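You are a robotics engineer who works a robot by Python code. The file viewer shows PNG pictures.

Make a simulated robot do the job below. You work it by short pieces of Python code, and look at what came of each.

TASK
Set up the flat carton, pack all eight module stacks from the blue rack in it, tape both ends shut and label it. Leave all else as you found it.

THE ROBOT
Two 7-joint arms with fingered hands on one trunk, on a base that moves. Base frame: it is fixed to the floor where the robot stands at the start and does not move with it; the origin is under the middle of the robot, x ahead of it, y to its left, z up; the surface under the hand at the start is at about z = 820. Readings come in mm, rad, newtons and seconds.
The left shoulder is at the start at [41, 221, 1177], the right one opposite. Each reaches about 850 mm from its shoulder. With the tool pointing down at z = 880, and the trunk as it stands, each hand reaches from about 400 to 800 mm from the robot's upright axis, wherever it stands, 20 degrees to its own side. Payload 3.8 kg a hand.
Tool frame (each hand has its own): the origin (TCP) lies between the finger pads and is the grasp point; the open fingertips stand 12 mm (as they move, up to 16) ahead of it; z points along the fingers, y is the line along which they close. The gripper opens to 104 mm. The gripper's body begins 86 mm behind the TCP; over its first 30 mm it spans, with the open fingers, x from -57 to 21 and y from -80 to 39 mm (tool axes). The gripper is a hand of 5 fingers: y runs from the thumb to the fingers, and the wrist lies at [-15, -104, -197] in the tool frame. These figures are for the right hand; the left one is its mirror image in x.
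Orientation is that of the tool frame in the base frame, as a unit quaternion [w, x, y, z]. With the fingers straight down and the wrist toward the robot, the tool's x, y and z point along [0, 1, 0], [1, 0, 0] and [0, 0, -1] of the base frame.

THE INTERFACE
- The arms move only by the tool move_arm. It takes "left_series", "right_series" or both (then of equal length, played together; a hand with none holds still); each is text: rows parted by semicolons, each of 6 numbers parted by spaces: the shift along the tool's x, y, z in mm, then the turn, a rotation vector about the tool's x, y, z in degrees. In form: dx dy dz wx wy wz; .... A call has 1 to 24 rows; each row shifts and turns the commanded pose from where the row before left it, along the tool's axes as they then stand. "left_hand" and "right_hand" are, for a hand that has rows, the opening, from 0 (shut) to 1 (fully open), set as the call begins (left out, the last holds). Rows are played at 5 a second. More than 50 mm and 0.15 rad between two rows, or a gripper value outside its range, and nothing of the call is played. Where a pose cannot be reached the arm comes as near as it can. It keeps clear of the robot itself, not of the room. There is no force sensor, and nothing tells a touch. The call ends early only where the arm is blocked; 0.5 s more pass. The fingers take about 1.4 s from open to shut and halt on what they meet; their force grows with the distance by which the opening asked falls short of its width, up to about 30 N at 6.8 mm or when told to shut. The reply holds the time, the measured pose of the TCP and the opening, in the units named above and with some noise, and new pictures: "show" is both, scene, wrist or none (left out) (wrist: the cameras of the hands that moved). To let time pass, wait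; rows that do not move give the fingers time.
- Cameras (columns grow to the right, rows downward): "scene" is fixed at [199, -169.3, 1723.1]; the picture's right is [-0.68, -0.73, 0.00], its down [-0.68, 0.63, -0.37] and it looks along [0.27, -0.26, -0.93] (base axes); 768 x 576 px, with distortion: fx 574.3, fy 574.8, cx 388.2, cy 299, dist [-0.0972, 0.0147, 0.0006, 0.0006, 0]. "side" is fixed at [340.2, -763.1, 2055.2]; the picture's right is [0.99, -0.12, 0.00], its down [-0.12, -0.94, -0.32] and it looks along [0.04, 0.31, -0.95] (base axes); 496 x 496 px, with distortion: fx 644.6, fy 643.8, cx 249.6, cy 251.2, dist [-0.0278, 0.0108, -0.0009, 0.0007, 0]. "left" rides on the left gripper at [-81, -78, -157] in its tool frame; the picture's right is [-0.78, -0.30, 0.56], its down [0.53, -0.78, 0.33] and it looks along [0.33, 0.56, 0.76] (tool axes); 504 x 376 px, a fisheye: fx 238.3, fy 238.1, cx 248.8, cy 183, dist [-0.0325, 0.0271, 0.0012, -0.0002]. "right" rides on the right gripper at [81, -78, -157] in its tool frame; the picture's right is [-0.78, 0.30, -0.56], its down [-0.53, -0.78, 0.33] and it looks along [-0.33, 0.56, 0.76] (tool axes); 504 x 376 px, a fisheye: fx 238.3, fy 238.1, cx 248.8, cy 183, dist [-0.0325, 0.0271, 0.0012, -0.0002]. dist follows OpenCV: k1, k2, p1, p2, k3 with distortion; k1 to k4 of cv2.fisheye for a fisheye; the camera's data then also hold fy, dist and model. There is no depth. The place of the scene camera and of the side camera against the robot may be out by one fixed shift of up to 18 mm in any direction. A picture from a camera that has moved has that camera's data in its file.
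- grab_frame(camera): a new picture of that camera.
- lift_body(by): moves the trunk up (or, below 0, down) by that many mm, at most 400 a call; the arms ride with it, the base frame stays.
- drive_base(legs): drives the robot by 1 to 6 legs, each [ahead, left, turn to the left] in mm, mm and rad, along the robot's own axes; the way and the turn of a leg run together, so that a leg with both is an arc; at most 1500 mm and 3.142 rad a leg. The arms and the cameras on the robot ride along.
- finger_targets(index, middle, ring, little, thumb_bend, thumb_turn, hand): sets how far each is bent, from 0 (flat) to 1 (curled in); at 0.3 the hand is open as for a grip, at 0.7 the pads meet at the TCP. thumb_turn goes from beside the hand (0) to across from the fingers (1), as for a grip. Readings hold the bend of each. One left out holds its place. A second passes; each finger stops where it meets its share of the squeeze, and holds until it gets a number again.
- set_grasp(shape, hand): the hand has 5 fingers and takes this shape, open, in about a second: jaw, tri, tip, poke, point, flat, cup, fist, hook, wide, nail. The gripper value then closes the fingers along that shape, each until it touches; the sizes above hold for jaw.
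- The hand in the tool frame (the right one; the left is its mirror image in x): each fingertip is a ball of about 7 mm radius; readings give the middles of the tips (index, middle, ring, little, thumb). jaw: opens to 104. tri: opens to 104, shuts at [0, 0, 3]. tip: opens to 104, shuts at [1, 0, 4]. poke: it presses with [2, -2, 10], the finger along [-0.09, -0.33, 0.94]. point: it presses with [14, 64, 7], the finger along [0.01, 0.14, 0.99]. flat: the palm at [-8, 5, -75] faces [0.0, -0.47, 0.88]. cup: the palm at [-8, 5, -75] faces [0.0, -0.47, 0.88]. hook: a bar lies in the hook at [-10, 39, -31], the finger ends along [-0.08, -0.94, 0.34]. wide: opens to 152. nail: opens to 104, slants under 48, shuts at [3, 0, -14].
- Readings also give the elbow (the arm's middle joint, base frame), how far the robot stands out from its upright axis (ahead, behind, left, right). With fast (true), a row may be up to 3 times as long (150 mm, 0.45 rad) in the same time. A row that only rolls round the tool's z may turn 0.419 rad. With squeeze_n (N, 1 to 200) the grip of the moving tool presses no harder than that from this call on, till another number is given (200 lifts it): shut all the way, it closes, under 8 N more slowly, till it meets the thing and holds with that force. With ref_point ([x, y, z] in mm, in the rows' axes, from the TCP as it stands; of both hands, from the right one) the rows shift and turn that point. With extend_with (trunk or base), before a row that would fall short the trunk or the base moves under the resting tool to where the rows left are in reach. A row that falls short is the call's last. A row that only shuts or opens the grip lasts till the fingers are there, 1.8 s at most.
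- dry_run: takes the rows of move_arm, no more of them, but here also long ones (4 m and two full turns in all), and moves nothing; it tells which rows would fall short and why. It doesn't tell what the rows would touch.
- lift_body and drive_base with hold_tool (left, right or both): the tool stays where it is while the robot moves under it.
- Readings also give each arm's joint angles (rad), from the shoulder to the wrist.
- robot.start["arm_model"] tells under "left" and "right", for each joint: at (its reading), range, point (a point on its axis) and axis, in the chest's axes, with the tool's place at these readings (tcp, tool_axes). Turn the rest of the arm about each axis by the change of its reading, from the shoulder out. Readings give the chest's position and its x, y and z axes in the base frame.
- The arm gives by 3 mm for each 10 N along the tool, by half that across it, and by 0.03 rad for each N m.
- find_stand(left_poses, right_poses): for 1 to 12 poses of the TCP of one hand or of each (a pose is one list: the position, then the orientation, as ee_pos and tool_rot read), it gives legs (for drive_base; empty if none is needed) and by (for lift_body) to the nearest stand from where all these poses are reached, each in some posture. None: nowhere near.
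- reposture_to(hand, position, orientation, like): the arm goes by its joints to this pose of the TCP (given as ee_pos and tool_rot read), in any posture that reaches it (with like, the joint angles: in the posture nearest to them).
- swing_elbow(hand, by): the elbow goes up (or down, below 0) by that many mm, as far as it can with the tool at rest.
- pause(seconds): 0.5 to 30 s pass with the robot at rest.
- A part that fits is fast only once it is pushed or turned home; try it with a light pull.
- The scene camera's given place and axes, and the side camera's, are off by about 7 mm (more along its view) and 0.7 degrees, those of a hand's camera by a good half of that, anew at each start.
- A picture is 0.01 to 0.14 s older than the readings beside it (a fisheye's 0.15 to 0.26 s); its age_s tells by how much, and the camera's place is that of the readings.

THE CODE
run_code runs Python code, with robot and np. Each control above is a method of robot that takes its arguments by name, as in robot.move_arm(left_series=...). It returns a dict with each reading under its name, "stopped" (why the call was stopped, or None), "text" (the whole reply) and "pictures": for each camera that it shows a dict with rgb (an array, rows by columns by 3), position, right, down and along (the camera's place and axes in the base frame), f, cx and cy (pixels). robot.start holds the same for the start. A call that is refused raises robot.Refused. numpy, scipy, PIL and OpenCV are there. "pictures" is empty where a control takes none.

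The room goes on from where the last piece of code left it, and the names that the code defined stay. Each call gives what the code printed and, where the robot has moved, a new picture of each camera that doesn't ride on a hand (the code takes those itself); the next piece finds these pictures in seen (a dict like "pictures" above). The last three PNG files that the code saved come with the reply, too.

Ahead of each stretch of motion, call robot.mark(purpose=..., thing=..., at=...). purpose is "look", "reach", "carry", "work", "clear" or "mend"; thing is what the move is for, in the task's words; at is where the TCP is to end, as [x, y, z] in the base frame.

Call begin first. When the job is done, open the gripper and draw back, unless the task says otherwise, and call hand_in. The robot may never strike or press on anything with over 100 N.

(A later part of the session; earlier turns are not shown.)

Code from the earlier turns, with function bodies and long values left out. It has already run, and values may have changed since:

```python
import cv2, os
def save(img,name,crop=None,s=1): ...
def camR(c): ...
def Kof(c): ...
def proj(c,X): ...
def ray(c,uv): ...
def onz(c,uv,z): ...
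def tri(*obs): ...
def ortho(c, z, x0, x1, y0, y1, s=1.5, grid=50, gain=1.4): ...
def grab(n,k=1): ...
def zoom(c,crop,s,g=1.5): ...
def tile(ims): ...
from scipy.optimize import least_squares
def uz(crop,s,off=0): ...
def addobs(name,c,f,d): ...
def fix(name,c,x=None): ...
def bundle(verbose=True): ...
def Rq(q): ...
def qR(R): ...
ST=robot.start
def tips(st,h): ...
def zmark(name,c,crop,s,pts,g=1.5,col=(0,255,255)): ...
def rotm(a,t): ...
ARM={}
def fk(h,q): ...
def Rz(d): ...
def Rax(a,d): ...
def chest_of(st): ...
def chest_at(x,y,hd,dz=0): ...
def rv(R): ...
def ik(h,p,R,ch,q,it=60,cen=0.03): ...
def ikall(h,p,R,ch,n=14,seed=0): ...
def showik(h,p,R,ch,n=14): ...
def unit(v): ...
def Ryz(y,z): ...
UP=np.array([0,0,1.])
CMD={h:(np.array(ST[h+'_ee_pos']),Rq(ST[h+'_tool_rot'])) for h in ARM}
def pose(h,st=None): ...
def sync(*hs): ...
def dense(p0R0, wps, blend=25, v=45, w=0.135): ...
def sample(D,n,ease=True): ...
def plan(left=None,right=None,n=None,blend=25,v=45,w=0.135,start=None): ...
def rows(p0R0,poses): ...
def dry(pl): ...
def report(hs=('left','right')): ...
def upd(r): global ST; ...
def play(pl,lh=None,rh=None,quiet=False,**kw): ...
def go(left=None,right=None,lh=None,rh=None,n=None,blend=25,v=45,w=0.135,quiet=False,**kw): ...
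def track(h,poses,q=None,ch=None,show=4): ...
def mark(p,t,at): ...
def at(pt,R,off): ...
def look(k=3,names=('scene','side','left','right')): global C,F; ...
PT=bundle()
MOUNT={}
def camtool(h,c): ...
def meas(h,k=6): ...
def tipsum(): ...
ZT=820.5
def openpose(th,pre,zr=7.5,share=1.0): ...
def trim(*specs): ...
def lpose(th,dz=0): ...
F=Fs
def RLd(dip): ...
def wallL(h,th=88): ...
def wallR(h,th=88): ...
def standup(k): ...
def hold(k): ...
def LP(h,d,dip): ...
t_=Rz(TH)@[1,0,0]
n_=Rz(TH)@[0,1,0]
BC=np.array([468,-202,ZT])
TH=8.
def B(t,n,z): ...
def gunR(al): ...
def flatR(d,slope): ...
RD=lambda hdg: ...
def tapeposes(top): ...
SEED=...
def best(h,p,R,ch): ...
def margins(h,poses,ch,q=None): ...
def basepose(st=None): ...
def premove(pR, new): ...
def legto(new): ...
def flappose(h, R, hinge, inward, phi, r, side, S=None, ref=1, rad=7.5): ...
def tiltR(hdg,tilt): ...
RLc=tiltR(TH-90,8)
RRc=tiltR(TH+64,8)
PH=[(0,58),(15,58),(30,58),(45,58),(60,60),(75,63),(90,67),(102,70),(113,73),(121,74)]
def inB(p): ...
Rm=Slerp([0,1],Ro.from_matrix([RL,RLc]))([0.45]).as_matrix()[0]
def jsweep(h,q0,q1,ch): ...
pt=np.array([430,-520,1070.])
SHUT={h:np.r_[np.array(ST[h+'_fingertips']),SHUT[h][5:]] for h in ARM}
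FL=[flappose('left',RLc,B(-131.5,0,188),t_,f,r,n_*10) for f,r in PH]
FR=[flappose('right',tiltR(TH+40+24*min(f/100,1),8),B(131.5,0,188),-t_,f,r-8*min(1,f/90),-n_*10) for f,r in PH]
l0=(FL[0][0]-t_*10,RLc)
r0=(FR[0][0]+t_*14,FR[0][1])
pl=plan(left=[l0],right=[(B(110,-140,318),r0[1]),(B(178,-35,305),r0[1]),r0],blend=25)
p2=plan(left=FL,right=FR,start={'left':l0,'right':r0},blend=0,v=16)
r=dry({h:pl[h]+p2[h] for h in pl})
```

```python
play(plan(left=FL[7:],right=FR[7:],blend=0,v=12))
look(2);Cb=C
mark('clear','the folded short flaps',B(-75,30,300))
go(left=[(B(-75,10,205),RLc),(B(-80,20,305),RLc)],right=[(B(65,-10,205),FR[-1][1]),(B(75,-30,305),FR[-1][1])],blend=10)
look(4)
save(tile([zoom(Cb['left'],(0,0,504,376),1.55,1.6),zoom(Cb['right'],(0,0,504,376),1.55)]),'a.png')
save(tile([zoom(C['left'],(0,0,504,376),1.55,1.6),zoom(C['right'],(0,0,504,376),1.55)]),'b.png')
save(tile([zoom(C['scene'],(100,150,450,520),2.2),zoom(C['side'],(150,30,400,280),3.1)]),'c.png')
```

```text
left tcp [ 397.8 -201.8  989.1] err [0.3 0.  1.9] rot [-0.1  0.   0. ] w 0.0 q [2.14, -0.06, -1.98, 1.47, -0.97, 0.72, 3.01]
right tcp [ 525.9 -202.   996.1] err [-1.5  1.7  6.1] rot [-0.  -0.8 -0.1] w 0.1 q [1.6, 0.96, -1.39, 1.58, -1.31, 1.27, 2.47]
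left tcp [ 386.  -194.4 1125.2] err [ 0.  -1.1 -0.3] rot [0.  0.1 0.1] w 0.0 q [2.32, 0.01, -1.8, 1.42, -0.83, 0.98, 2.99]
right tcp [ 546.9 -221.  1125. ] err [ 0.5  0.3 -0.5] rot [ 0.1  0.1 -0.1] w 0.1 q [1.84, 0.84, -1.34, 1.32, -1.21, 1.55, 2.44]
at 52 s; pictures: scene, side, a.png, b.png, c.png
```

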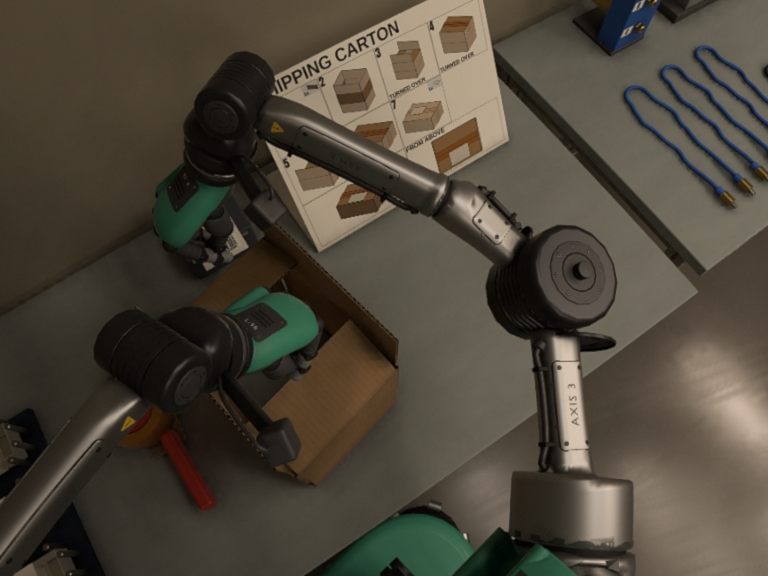

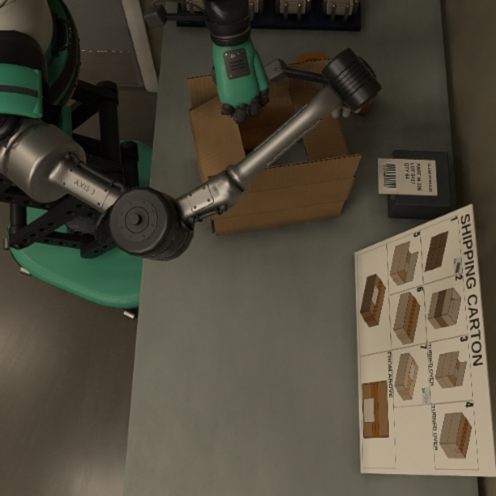

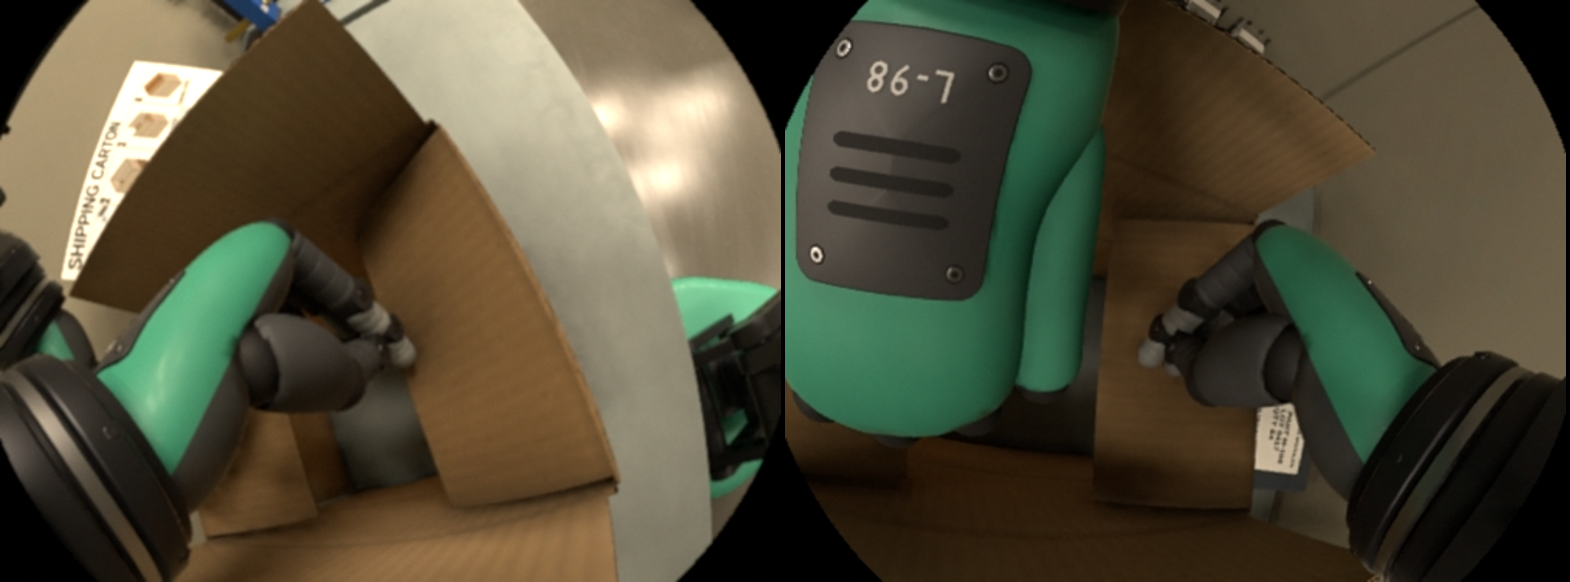

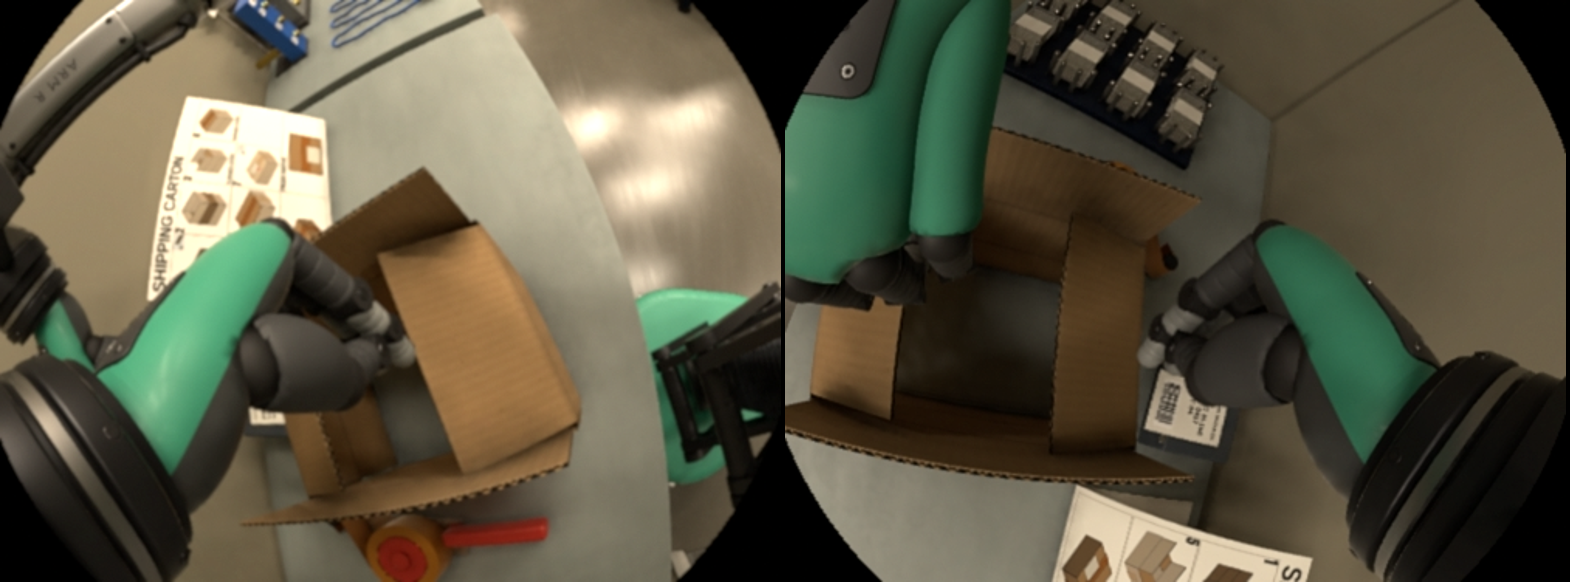

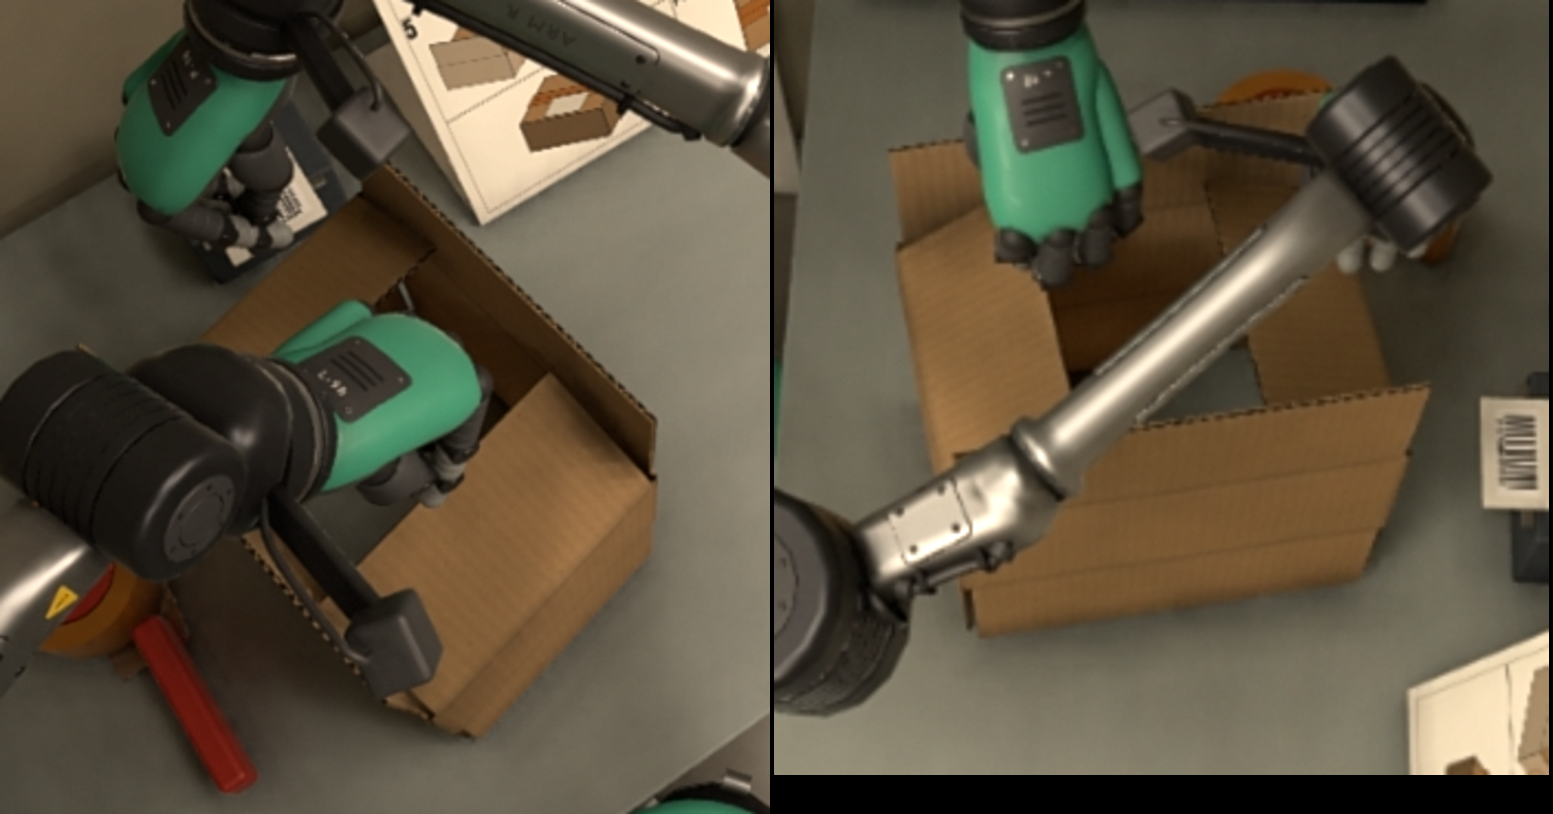

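```python
LB,WB,HWALL,FLAP=260.,178.,100.,91.
def carton(P):
    # P: x,y,heading,skew,zb (height of lower long crease), near,far,left,right (lean inward from upright)
    c=np.array([P['x'],P['y'],ZT+P['zb']]);t=Rz(P['h'])@[1,0,0];s=Rz(P['h']+P['sk'])@[0,1,0]
    n=np.cross(UP,t);m=np.cross(s,UP);L=P.get('L',LB);W=P.get('W',WB);Hh=P.get('H',HWALL);Fl=P.get('Fl',FLAP);X={};E=[]
    for a,A in((-1,'n'),(1,'f')):
        for b,Bn in((1,'l'),(-1,'r')):
            k=c+t*a*L/2+s*b*W/2;X['w'+A+Bn]=k+UP*Hh;X['b'+A+Bn]=k;X['g'+A+Bn]=k-UP*P['zb']
            ph=np.radians(P[A]);h0=k-s*b*3+UP*(Hh-3);X['sh'+A+Bn]=h0;X['s'+A+Bn]=h0+Fl*(UP*np.cos(ph)-m*a*np.sin(ph))
            ph=np.radians(P[Bn]);h0=k-t*a*2+UP*Hh;X['lh'+A+Bn]=h0;X['l'+A+Bn]=h0+Fl*(UP*np.cos(ph)-n*b*np.sin(ph))
            E+=[('g'+A+Bn,'w'+A+Bn),('sh'+A+Bn,'s'+A+Bn),('lh'+A+Bn,'l'+A+Bn)]
    for p in 'wbg': E+=[(p+'nl',p+'nr'),(p+'nr',p+'fr'),(p+'fr',p+'fl'),(p+'fl',p+'nl')]
    E+=[('snl','snr'),('sfl','sfr'),('lnl','lfl'),('lnr','lfr')]
    return X,E
def overlay(n,P,crop,s,g=1.5,c=None,segs=None):
    c=c or F[n];im=zoom(c,crop,s,g).copy();ov=im.copy()
    if segs is None: X,E=carton(P);segs=[(X[a],X[b]) for a,b in E]
    for a,b in segs:
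        pts=np.linspace(a,b,12);ok=((pts-c['position'])@camR(c)[2]/np.linalg.norm(pts-c['position'],axis=1))>0.1
        if ok.sum()<2: continue
        uv=(proj(c,pts[ok])-crop[:2]+.5)*s-.5
        cv2.polylines(ov,[np.clip(uv*8,-1e5,1e5).astype('i4')],False,(0,255,255),1,cv2.LINE_AA,3)
    return cv2.addWeighted(im,0.4,ov,0.6,0)
def fitbox(P,free,*specs):
    O=[(F[n],k,np.array(f(*v))) for n,f,d in specs for k,v in d.items()]
    def res(x):
        X,_=carton({**P,**dict(zip(free,x))});return np.concatenate([(proj(c,X[k])[0]-uv)*np.linalg.norm(X[k]-c['position'])/c['f'] for c,k,uv in O])
    s=least_squares(res,[P.get(k,{'L':LB,'W':WB,'H':HWALL,'Fl':FLAP}.get(k)) for k in free],loss='soft_l1',f_scale=2)
    P={**P,**dict(zip(free,s.x))};print({k:round(float(v),1) for k,v in P.items()});print('resid mm',{k+'@%d'%i:round(float(e),1) for i,((c,k,uv),e) in enumerate(zip(O,np.linalg.norm(s.fun.reshape(-1,2),axis=1)))});return P
BX=dict(x=468,y=-202,h=6,sk=0,zb=91,n=70,f=70,l=-10,r=-10)
BX=fitbox(BX,['x','y','h','sk','n','f','l','r','zb'],
('scene',uz((100,150),2.2),dict(snr=(551,374),sfr=(433,250),lnr=(656,420),lfr=(388,165),shnr=(649,484),lnl=(388,701))),
('side',uz((150,30),3.1,779),dict(lnl=(890,150),lfr=(1429,384),lnr=(955,456),lhfr=(1409,453),lhnl=(896,246))),
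('left',uz((0,0),1.55),dict(snr=(379,254),snl=(462,474),lnr=(423,166),lnl=(569,464),lfl=(243,524),shnr=(478,225),shnl=(578,425))),
('right',uz((0,0),1.55,785),dict(sfl=(1072,215),sfr=(1050,452),lfl=(1200,198),lfr=(1194,480),snr=(892,419),shfl=(1146,240))))
save(tile([overlay('left',BX,(0,0,504,376),1.55),overlay('right',BX,(0,0,504,376),1.55)]),'b.png')
save(tile([overlay('scene',BX,(100,150,450,520),2.2),overlay('side',BX,(150,30,400,280),3.1)]),'c.png')
```

```text
{'x': 454.7, 'y': -201.9, 'h': 2.0, 'sk': 2.4, 'zb': 94.2, 'n': 55.4, 'f': 62.9, 'l': -3.4, 'r': -3.7}
resid mm {'snr@0': 2.5, 'sfr@1': 2.0, 'lnr@2': 1.6, 'lfr@3': 41.3, 'shnr@4': 0.7, 'lnl@5': 0.9, 'lnl@6': 1.1, 'lfr@7': 2.1, 'lnr@8': 0.8, 'lhfr@9': 3.7, 'lhnl@10': 6.0, 'snr@11': 1.4, 'snl@12': 3.7, 'lnr@13': 4.6, 'lnl@14': 3.0, 'lfl@15': 4.5, 'shnr@16': 4.9, 'shnl@17': 1.1, 'sfl@18': 2.6, 'sfr@19': 0.7, 'lfl@20': 2.6, 'lfr@21': 1.1, 'snr@22': 1.7, 'shfl@23': 10.6}
at 52 s; pictures: b.png, c.png
```

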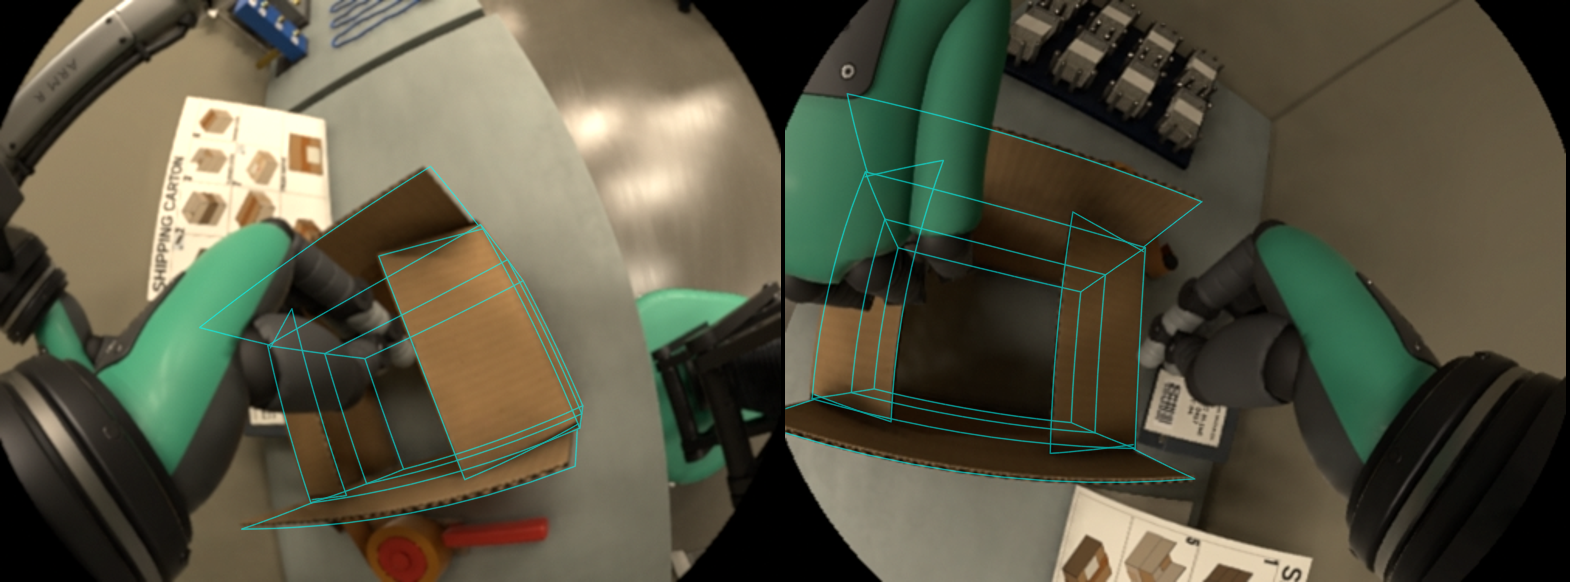

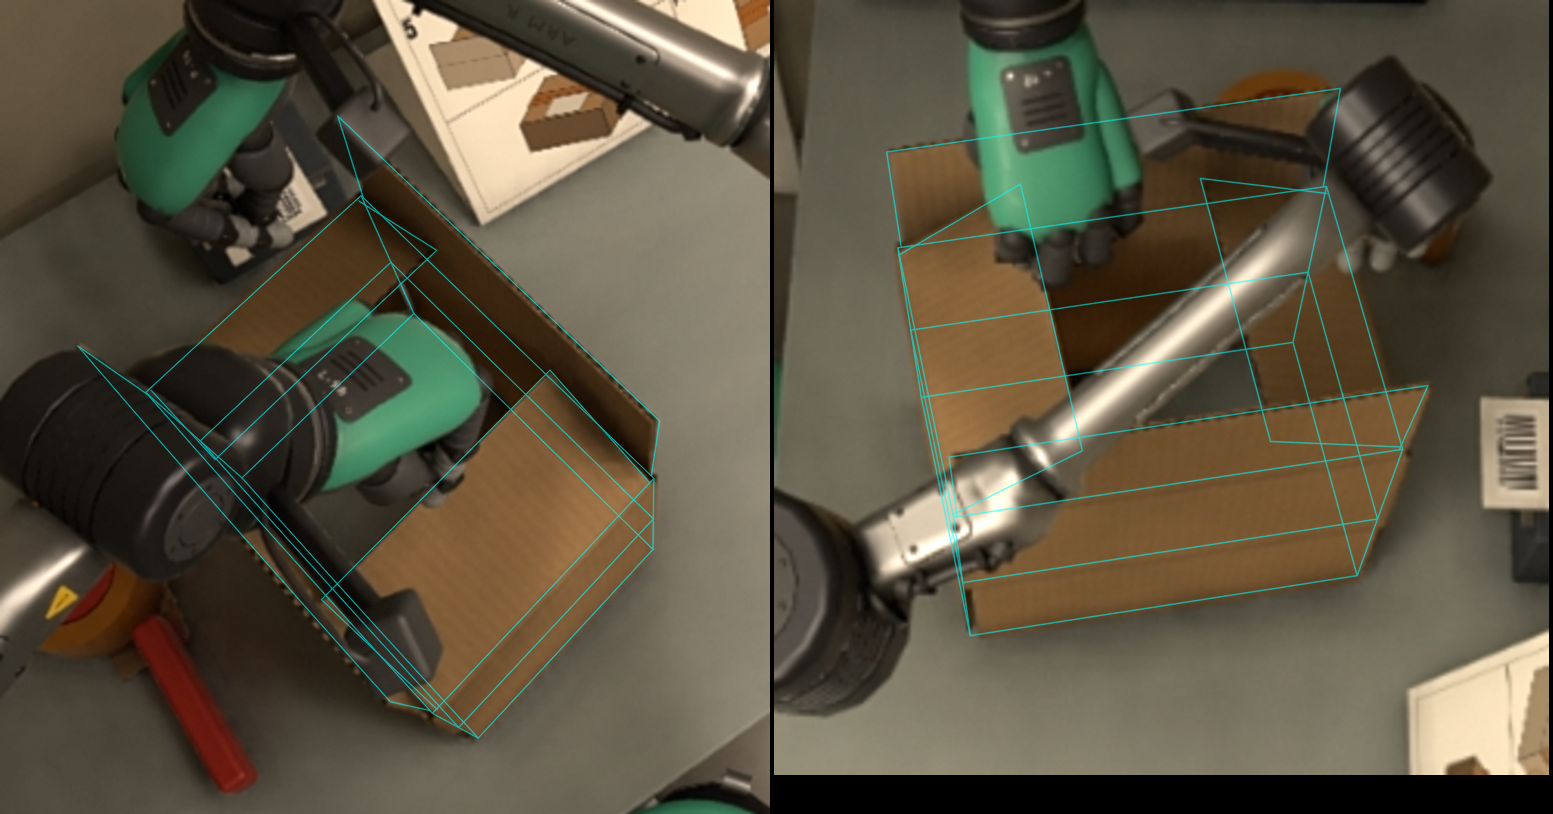

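```python
def setbox(P):
    global BC,TH,t_,n_
    BC=np.array([P['x'],P['y'],ZT]);TH=P['h'];t_=Rz(TH)@[1,0,0];n_=Rz(TH)@[0,1,0]
setbox(BX);NB=(-105,-115,-7);ch=chest_at(*NB)
RLf=tiltR(TH-90,0);E=(B(0,150,300),RLf)
print('E');showik('left',*E,ch,20)
print('pick');showik('left',np.array([478,18,860.]),Ryz(Rz(-7)@[0,-1,0],-UP),ch,20)
print('tape start');showik('left',*tapeposes(194)[0],ch,20)
print('press');showik('right',B(-3,-20,200),RD(TH),ch,20)
print('hold');showik('right',B(30,0,205),tiltR(TH+90,0),ch,20);showik('right',B(30,0,205),tiltR(TH+65,0),ch,20)
q0=np.array(ST['left_joint angles'])
for hdg,tl,pv in [(-90,0,B(-50,200,330)),(-70,-25,B(-50,200,330)),(-60,-40,B(-30,170,330)),(-50,-50,B(-30,170,330))]:
    Rv=tiltR(TH+hdg,tl);pm=premove((pv,Rv),NB);pl=plan(left=[pm]);qa=track('left',pl['left'],show=0);print(hdg,tl,np.round(qa,2).tolist())
    for r in ikall('left',*E,ch,14):
        if r[0][5]<0 and r[0][2]<0:
            a,b,P=jsweep('left',qa,r[0],ch);print('   ',np.round(r[0],2).tolist(),'dev %.0f sink %.0f'%(a,b),P[10].round())
```

```text
E
   left [1.92, 0.74, -1.52, 1.34, -0.99, 1.35, 2.35] margin 0.65 elbow [ 207.  246. 1234.]
   left [1.67, 0.69, -1.13, 1.34, 1.9, -1.51, -0.71] margin 0.49 elbow [ 220.  235. 1187.]
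   left [-0.97, 2.43, 1.22, 1.34, 2.43, -1.22, -0.91] margin 0.13 elbow [ 194.  242. 1283.]
pick
   left [1.22, 0.69, -1.12, 1.1, -1.32, 1.34, 1.81] margin 0.67 elbow [ 199.  238. 1081.]
   left [1.02, 0.57, -0.69, 1.1, 1.49, -1.52, -1.31] margin 0.48 elbow [ 191.  214. 1038.]
   left [1.72, -0.37, 2.05, 1.1, -1.34, -1.61, -2.33] margin 0.03 elbow [ 229.  -14. 1175.]
tape start
   left [0.81, 0.56, -0.68, 2.41, -2.63, 1.02, -0.83] margin 0.11 elbow [157. 217. 995.]
   left [2.36, 0.81, -2.14, 2.41, 0.07, -0.64, -2.55] margin 0.11 elbow [ 162.  271. 1303.]
   left [0.53, 0.15, -0.46, 2.41, 0.46, -1.23, 1.88] margin 0.11 elbow [103. 113. 922.]
press
   right [1.89, 0.56, -1.72, 1.69, -1.96, 1.17, -2.05] margin 0.82 elbow [ 145. -499. 1229.]
   right [1.45, 0.51, -1.18, 1.69, 0.88, -1.47, 0.91] margin 0.54 elbow [ 152. -489. 1127.]
hold
   right [1.69, 0.2, -1.39, 0.72, -1.1, 1.46, 1.94] margin 0.55 elbow [ 191. -403. 1185.]
   right [1.59, 0.17, -1.11, 0.72, 1.77, -1.55, -1.17] margin 0.46 elbow [ 192. -396. 1164.]
   right [1.53, 0.37, -1.16, 1.13, 1.65, -1.29, -0.6] margin 0.72 elbow [ 174. -452. 1148.]
   right [1.84, 0.41, -1.7, 1.13, -1.02, 1.04, 2.45] margin 0.55 elbow [ 169. -460. 1218.]
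   right [1.59, 0.39, -1.27, 1.13, -1.41, 1.24, 2.53] margin 0.47 elbow [ 173. -456. 1161.]
left worst margin 0.10 err 0 step 0.13
-90 0 [2.12, 0.95, -1.67, 1.57, -0.86, 1.36, 2.37]
    [1.67, 0.69, -1.13, 1.34, 1.9, -1.51, -0.71] dev 295 sink 0 [ 599.  -79. 1373.]
left worst margin 0.07 err 0 step 0.18
-70 -25 [2.05, 1.31, -1.67, 1.91, -0.84, 0.82, 2.52]
    [1.67, 0.69, -1.13, 1.34, 1.9, -1.51, -0.71] dev 257 sink 0 [ 603.    4. 1320.]
left worst margin 0.06 err 0 step 0.24
-60 -40 [2.16, 1.36, -1.91, 2.06, -0.83, 0.35, 2.53]
    [1.67, 0.69, -1.13, 1.34, 1.9, -1.51, -0.71] dev 225 sink 2 [ 606.   30. 1260.]
left worst margin 0.00 err 15 step 0.24
-50 -50 [2.43, 1.41, -2.29, 2.23, 0.26, -0.05, 1.42]
    [1.67, 0.69, -1.13, 1.34, 1.9, -1.51, -0.71] dev 144 sink 2 [ 555.   36. 1159.]
at 52 s; pictures: none, as the robot has not moved
```

```python
NB=(-105,-115,-7);ch=chest_at(*NB)
RRl=tiltR(TH+72,-15)
Hl=(B(-3,24,345),RD(TH));Hr=(B(85,-150,335),RRl)
Rv=tiltR(TH-50,-45);V=(B(-40,170,345),Rv)
pl=plan(left=[(CMD['left'][0]+UP*25+n_*30,CMD['left'][1]),premove(V,NB)],right=[premove(Hr,NB)])
r=dry(pl);qa=track('left',pl['left'],show=0);track('right',pl['right'],show=0);print(np.round(qa,2))
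for rr in ikall('left',*Hl,ch,14):
    a,b,P=jsweep('left',qa,rr[0],ch);print('   ',np.round(rr[0],2).tolist(),'dev %.0f sink %.0f'%(a,b),P[10].round())
```

```text
dry n=11: left hand would fall short: row 9, 11 (row 9: joint 3, 7 at its end (1 is at the shoulder); short by 23.0 mm and 0.087 rad; another posture of the arm reaches the last pose; with extend_with the robot looks for a place from which the rows are in reach)
right hand would fall short: row 9, 10, 11 (row 9: the arm is stretched; short by 7.0 mm and 0.017 rad; no clear posture reaches the last pose from here; it does with the base 100.0 mm ahead and 0.0 to the left; it does with the tool turned by [0.314, -0.419, -0.087] rad about the base axes; with extend_with the robot looks for a place from which the rows are in reach)
left fingertips at the last pose, as now bent (base frame): [[502.0, 134.0, 1163.0], [515.0, 144.0, 1165.0], [525.0, 159.0, 1168.0], [530.0, 175.0, 1178.0], [509.0, 137.0, 1174.0]]
right fingertips at the last pose, as now bent (base frame): [[671.0, -157.0, 1153.0], [688.0,
left worst margin 0.00 err 161 step 0.49
right worst margin 0.05 err 27 step 0.39
[ 3.   1.3 -2.6  2.3  0.3 -0.   1.5]
    [2.2, 0.31, -1.7, 1.44, -1.7, 1.47, -1.87] dev 48 sink 0 [ 408. -164. 1234.]
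at 52 s; pictures: scene, side
```

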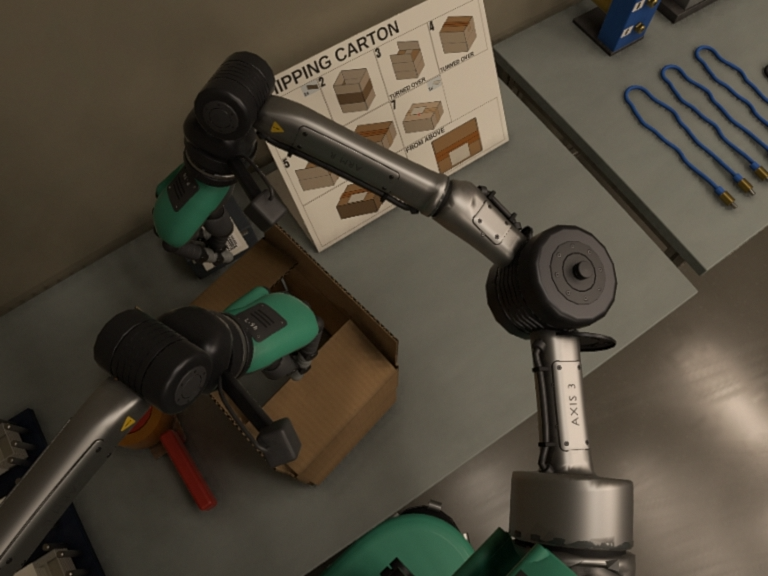

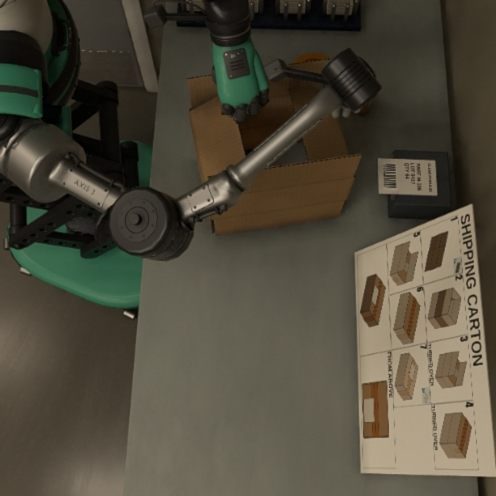

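```python
NF=(-15,-105,-7);ch=chest_at(*NF)
SEED['left']+=[[1.8,.3,-1.3,1.6,1.2,-1.6,1.1],[1.7,.7,-1.1,1.3,1.9,-1.5,-.7]];SEED['right']+=[[1.7,.8,-1.4,1.3,-1.2,1.5,2.2],[1.5,.5,-1.2,1.6,1,-1.5,.5]]
def ikbr(h,p,R,ch,sg):
    o=[ik(h,p,R,ch,s,60) for s in SEED[h]];o=[r for r in o if r[1]<3 and r[0][5]*sg>0 and r[0][2]<0 and r[0][0]>0]
    return max(o,key=lambda r:r[2]) if o else None
def br(h,poses,ch,sg):
    for p,R in poses:
        r=ikbr(h,p,R,ch,sg);print('  ',h,inB(p).round(),None if r is None else (np.round(r[0],2).tolist(),round(r[2],2)))
br('left',[Hl,(B(-3,24,200),RD(TH)),(B(-40,110,260),tiltR(TH-90,-15))],ch,-1)
br('right',[(B(85,-150,320),RRl),(B(100,-125,255),RRl),(B(100,-45,205),RRl)],ch,1)
qe=ikbr('left',*Hl,ch,-1)[0]
for pv,Rv in [(B(-70,130,345),CMD['left'][1]),(B(-60,130,345),tiltR(TH-75,-20)),(B(-60,130,345),tiltR(TH-65,-25)),(B(-40,150,345),tiltR(TH-55,-30))]:
    pl=plan(left=[premove((pv,Rv),NF)]);qa=track('left',pl['left'],show=0);a,b,P=jsweep('left',qa,qe,ch);print(np.round(qa,2).tolist(),'dev %.0f sink %.0f'%(a,b),P[10].round());dry(pl)
```

```text
left [ -3.  24. 345.] ([2.25, 0.36, -1.63, 1.74, 1.48, -1.59, 1.5], np.float64(0.42))
   left [ -3.  24. 200.] ([1.96, 0.39, -1.72, 1.91, 1.15, -1.52, 1.7], np.float64(0.49))
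   left [-40. 110. 260.] ([1.26, 0.96, -0.89, 2.02, 1.88, -1.14, -0.46], np.float64(0.5))
   right [  85. -150.  320.] ([1.85, 0.75, -1.47, 1.07, -0.77, 1.37, 2.08], np.float64(0.63))
   right [ 100. -125.  255.] ([1.72, 0.72, -1.43, 1.1, -0.83, 1.26, 2.04], np.float64(0.74))
   right [100. -45. 205.] ([1.63, 0.66, -1.46, 1.25, -0.9, 1.06, 2.14], np.float64(0.87))
left worst margin 0.08 err 0 step 0.14
[2.46, 0.84, -1.87, 1.92, -0.85, 1.2, 2.85] dev 238 sink 0 [ 445. -295. 1373.]
dry n=8: every row is in reach
left fingertips at the last pose, as now bent (base frame): [[387.0, 75.0, 1163.0], [403.0, 76.0, 1161.0], [421.0, 80.0, 1165.0], [436.0, 79.0, 1177.0], [396.0, 67.0, 1167.0]]
left worst margin 0.07 err 0 step 0.22
[2.37, 1.22, -1.86, 2.19, -0.94, 0.76, 2.87] dev 210 sink 0 [ 495. -217. 1367.]
dry n=8: every row is in reach
left fingertips at the last pose, as now bent (base frame): [[397.0, 74.0, 1163.0], [413.0, 77.0, 1163.0], [429.0, 86.0, 1167.0], [443.0, 93.0, 1179.0], [406.0, 71.0, 1172.0]]
left worst margin 0.00 err 35 step 0.34
[2.85, 1.22, -2.36, 2.33, -1.06, 0.52, 3.0] dev 205 sink 0 [ 510. -186. 1359.]
dry n=8: every row is in reach
left fingertips at the last pose, as now bent (base frame): [[398.0, 73.0, 1162.0], [414.0, 78.0, 1163.0], [428.0, 90.0, 1167.0], [439.0, 100.0, 1179.0], [407.0, 71.0, 1172.0]]
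left worst margin 0.00 err 162 step 0.44
[2.72, 1.37, -2.23, 2.39, -1.49, 0.55, 3.0] dev 221 sink 0 [ 500. -176. 1376.]
dry n=8: left hand would fall short: row 6, 7, 8 (row 6: joint 1, 7 at its end (1 is at the shoulder); short by 28.0 mm and 0.087 rad; another posture of the arm reaches the last pose; with extend_with the robot looks for a place from which the rows are in reach)
left fingertips at the last pose, as now bent (base frame): [[416.0, 95.0, 1163.0], [430.0, 103.0, 1164.0], [441.0, 117.0, 1167.0], [450.0, 130.0, 1179.0], [425.0, 95.0, 1173.0]]
at 52 s; pictures: scene, side
```

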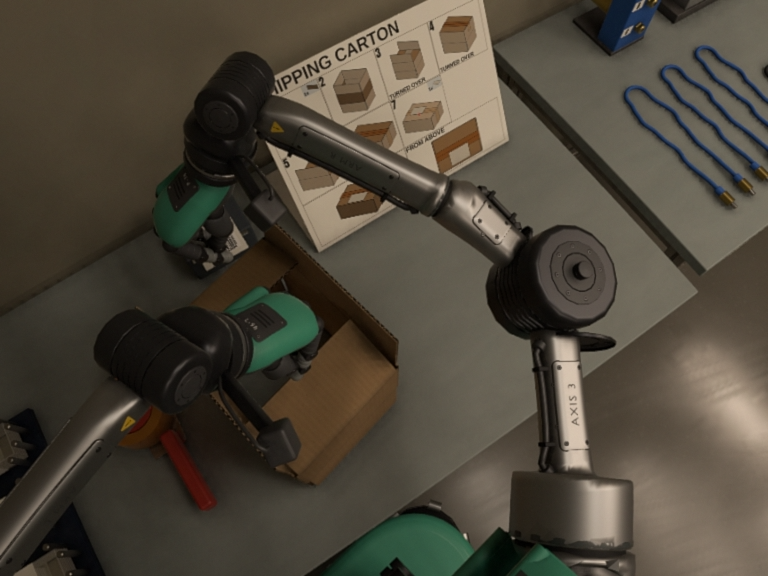

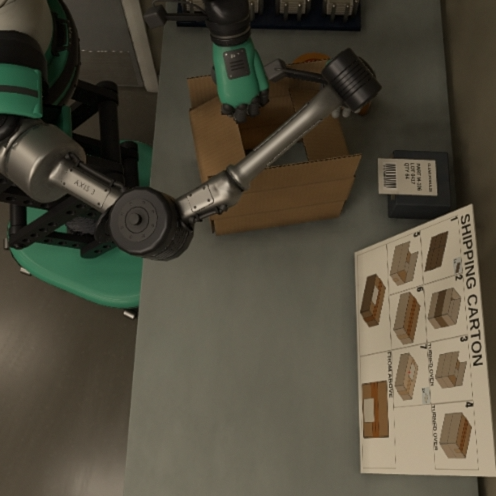

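```python
Hr=(B(85,-185,325),RRl);V=(B(-60,130,350),tiltR(TH-75,-22));E=(B(0,70,385),tiltR(TH-10,-30))
qe=ikbr('left',*E,ch,-1)[0]
pl=plan(left=[premove(V,NF)],right=[premove(Hr,NF)]);r=dry(pl)
qa=track('left',pl['left'],show=0);print(np.round(qe,2),jsweep('left',qa,qe,ch)[:2])
def drive(new,hold=None):
    b0,h0=basepose();kw={'hold_tool':hold} if hold else {}
    r=upd(robot.drive_base(legs=[legto(new)],**kw));b1,h1=basepose();M=Rz(h1-h0)
    for h in ARM:
        if hold not in(h,'both'): CMD[h]=(b1+M@(CMD[h][0]-b0),M@CMD[h][1])
    print('base',ST['robot x, y, heading'],ST['chest position']);report()
if 'every row' in r['text']:
    mark('reach','the short flaps, to hold them down',B(-3,24,255))
    play(pl);drive(NF)
    try:
        r=upd(robot.reposture_to(hand='left',position=E[0].tolist(),orientation=qR(E[1]),like=qe.tolist()));CMD['left']=E;report()
    except robot.Refused as e: print('refused',e)
```

```text
dry n=8: every row is in reach
left fingertips at the last pose, as now bent (base frame): [[397.0, 74.0, 1167.0], [413.0, 77.0, 1168.0], [429.0, 86.0, 1172.0], [442.0, 93.0, 1184.0], [406.0, 71.0, 1177.0]]
right fingertips at the last pose, as now bent (base frame): [[588.0, -212.0, 1143.0], [605.0, -211.0, 1143.0], [621.0, -211.0, 1147.0], [637.0, -216.0, 1159.0], [597.0, -202.0, 1152.0]]
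left worst margin 0.07 err 0 step 0.22
[ 2.2  0.7 -1.5  2.2  0.9 -1.6  1.5] (np.float64(169.40592318678372), np.float64(0.0))
left tcp [ 402.7   76.2 1169.9] err [ 0.1 -1.8 -0.6] rot [0.1 0.1 0.1] w 0.0 q [2.59, 1.2, -2.1, 2.2, -0.83, 0.68, 2.78]
right tcp [ 593.4 -208.9 1144.6] err [-0.7  2.2 -0.9] rot [ 0.   0.2 -0.1] w 0.1 q [1.73, 0.74, -1.18, 0.97, -0.96, 1.52, 2.08]
base [-21.2, -104.6, -0.117] [-16.3, -101.3, 1181.3]
left tcp [ 392.7  -71.9 1169.5] err [ 8.8 -0.4 -1. ] rot [-0.1  0.1 -0.2] w 0.0 q [2.59, 1.2, -2.1, 2.2, -0.83, 0.68, 2.78]
right tcp [ 547.2 -379.7 1146.2] err [6.  0.8 0.7] rot [-0.2  0.4 -0.3] w 0.1 q [1.73, 0.73, -1.18, 0.97, -0.96, 1.52, 2.08]
left tcp [ 452.4 -133.  1204.8] err [ 0.1 -1.1 -0.7] rot [-0.1  0.   0. ] w 0.0 q [2.22, 0.65, -1.57, 2.22, 0.94, -1.55, 1.56]
right tcp [ 546.7 -382.5 1145.1] err [ 5.5 -2.  -0.4] rot [-0.   0.2 -0.4] w 0.1 q [1.72, 0.74, -1.18, 0.97, -0.96, 1.52, 2.08]
at 59 s; pictures: scene, side
```

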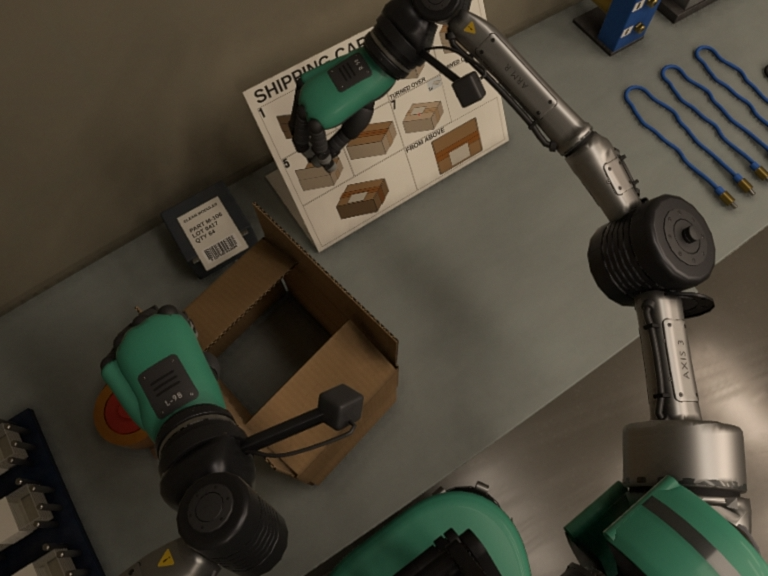

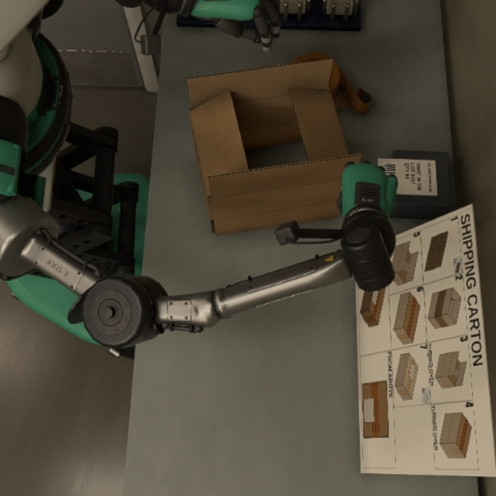

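```python
MOUNT['left']=(np.array([-81,-78,-157.]),MOUNT['left'][1]);MOUNT['right']=(np.array([81,-78,-157.]),MOUNT['right'][1])
look(5)
for h in ARM: print(h,camtool(h,C[h])[0]-pose(h)[0])
def resync(*hs):
    for h in hs or ARM:
        p,R=pose(h);p2,R2,_=meas(h,1);CMD[h]=((p+p2)/2,R)
resync('right')
st=[PT[k] for k in ['l1','l2','l3','l4','c1','c2','c4','n5','n6','n3','n4','s1','s2']]
ims=[]
for n in ('left','right'):
    im=overlay(n,BX,(0,0,504,376),3)
    for uv in proj(F[n],st): cv2.circle(im,tuple(((uv+.5)*3-.5).round().astype(int).tolist()),2,(255,0,0),-1)
    save(im,n+'.png')
save(tile([overlay('scene',BX,(130,190,420,500),2.8),overlay('side',BX,(170,40,380,250),3.6)]),'c.png')
```

```text
left [-0.6 -0.  -1.3]
right [-0.2 -0.   1.6]
at 59 s; pictures: left.png, right.png, c.png
```

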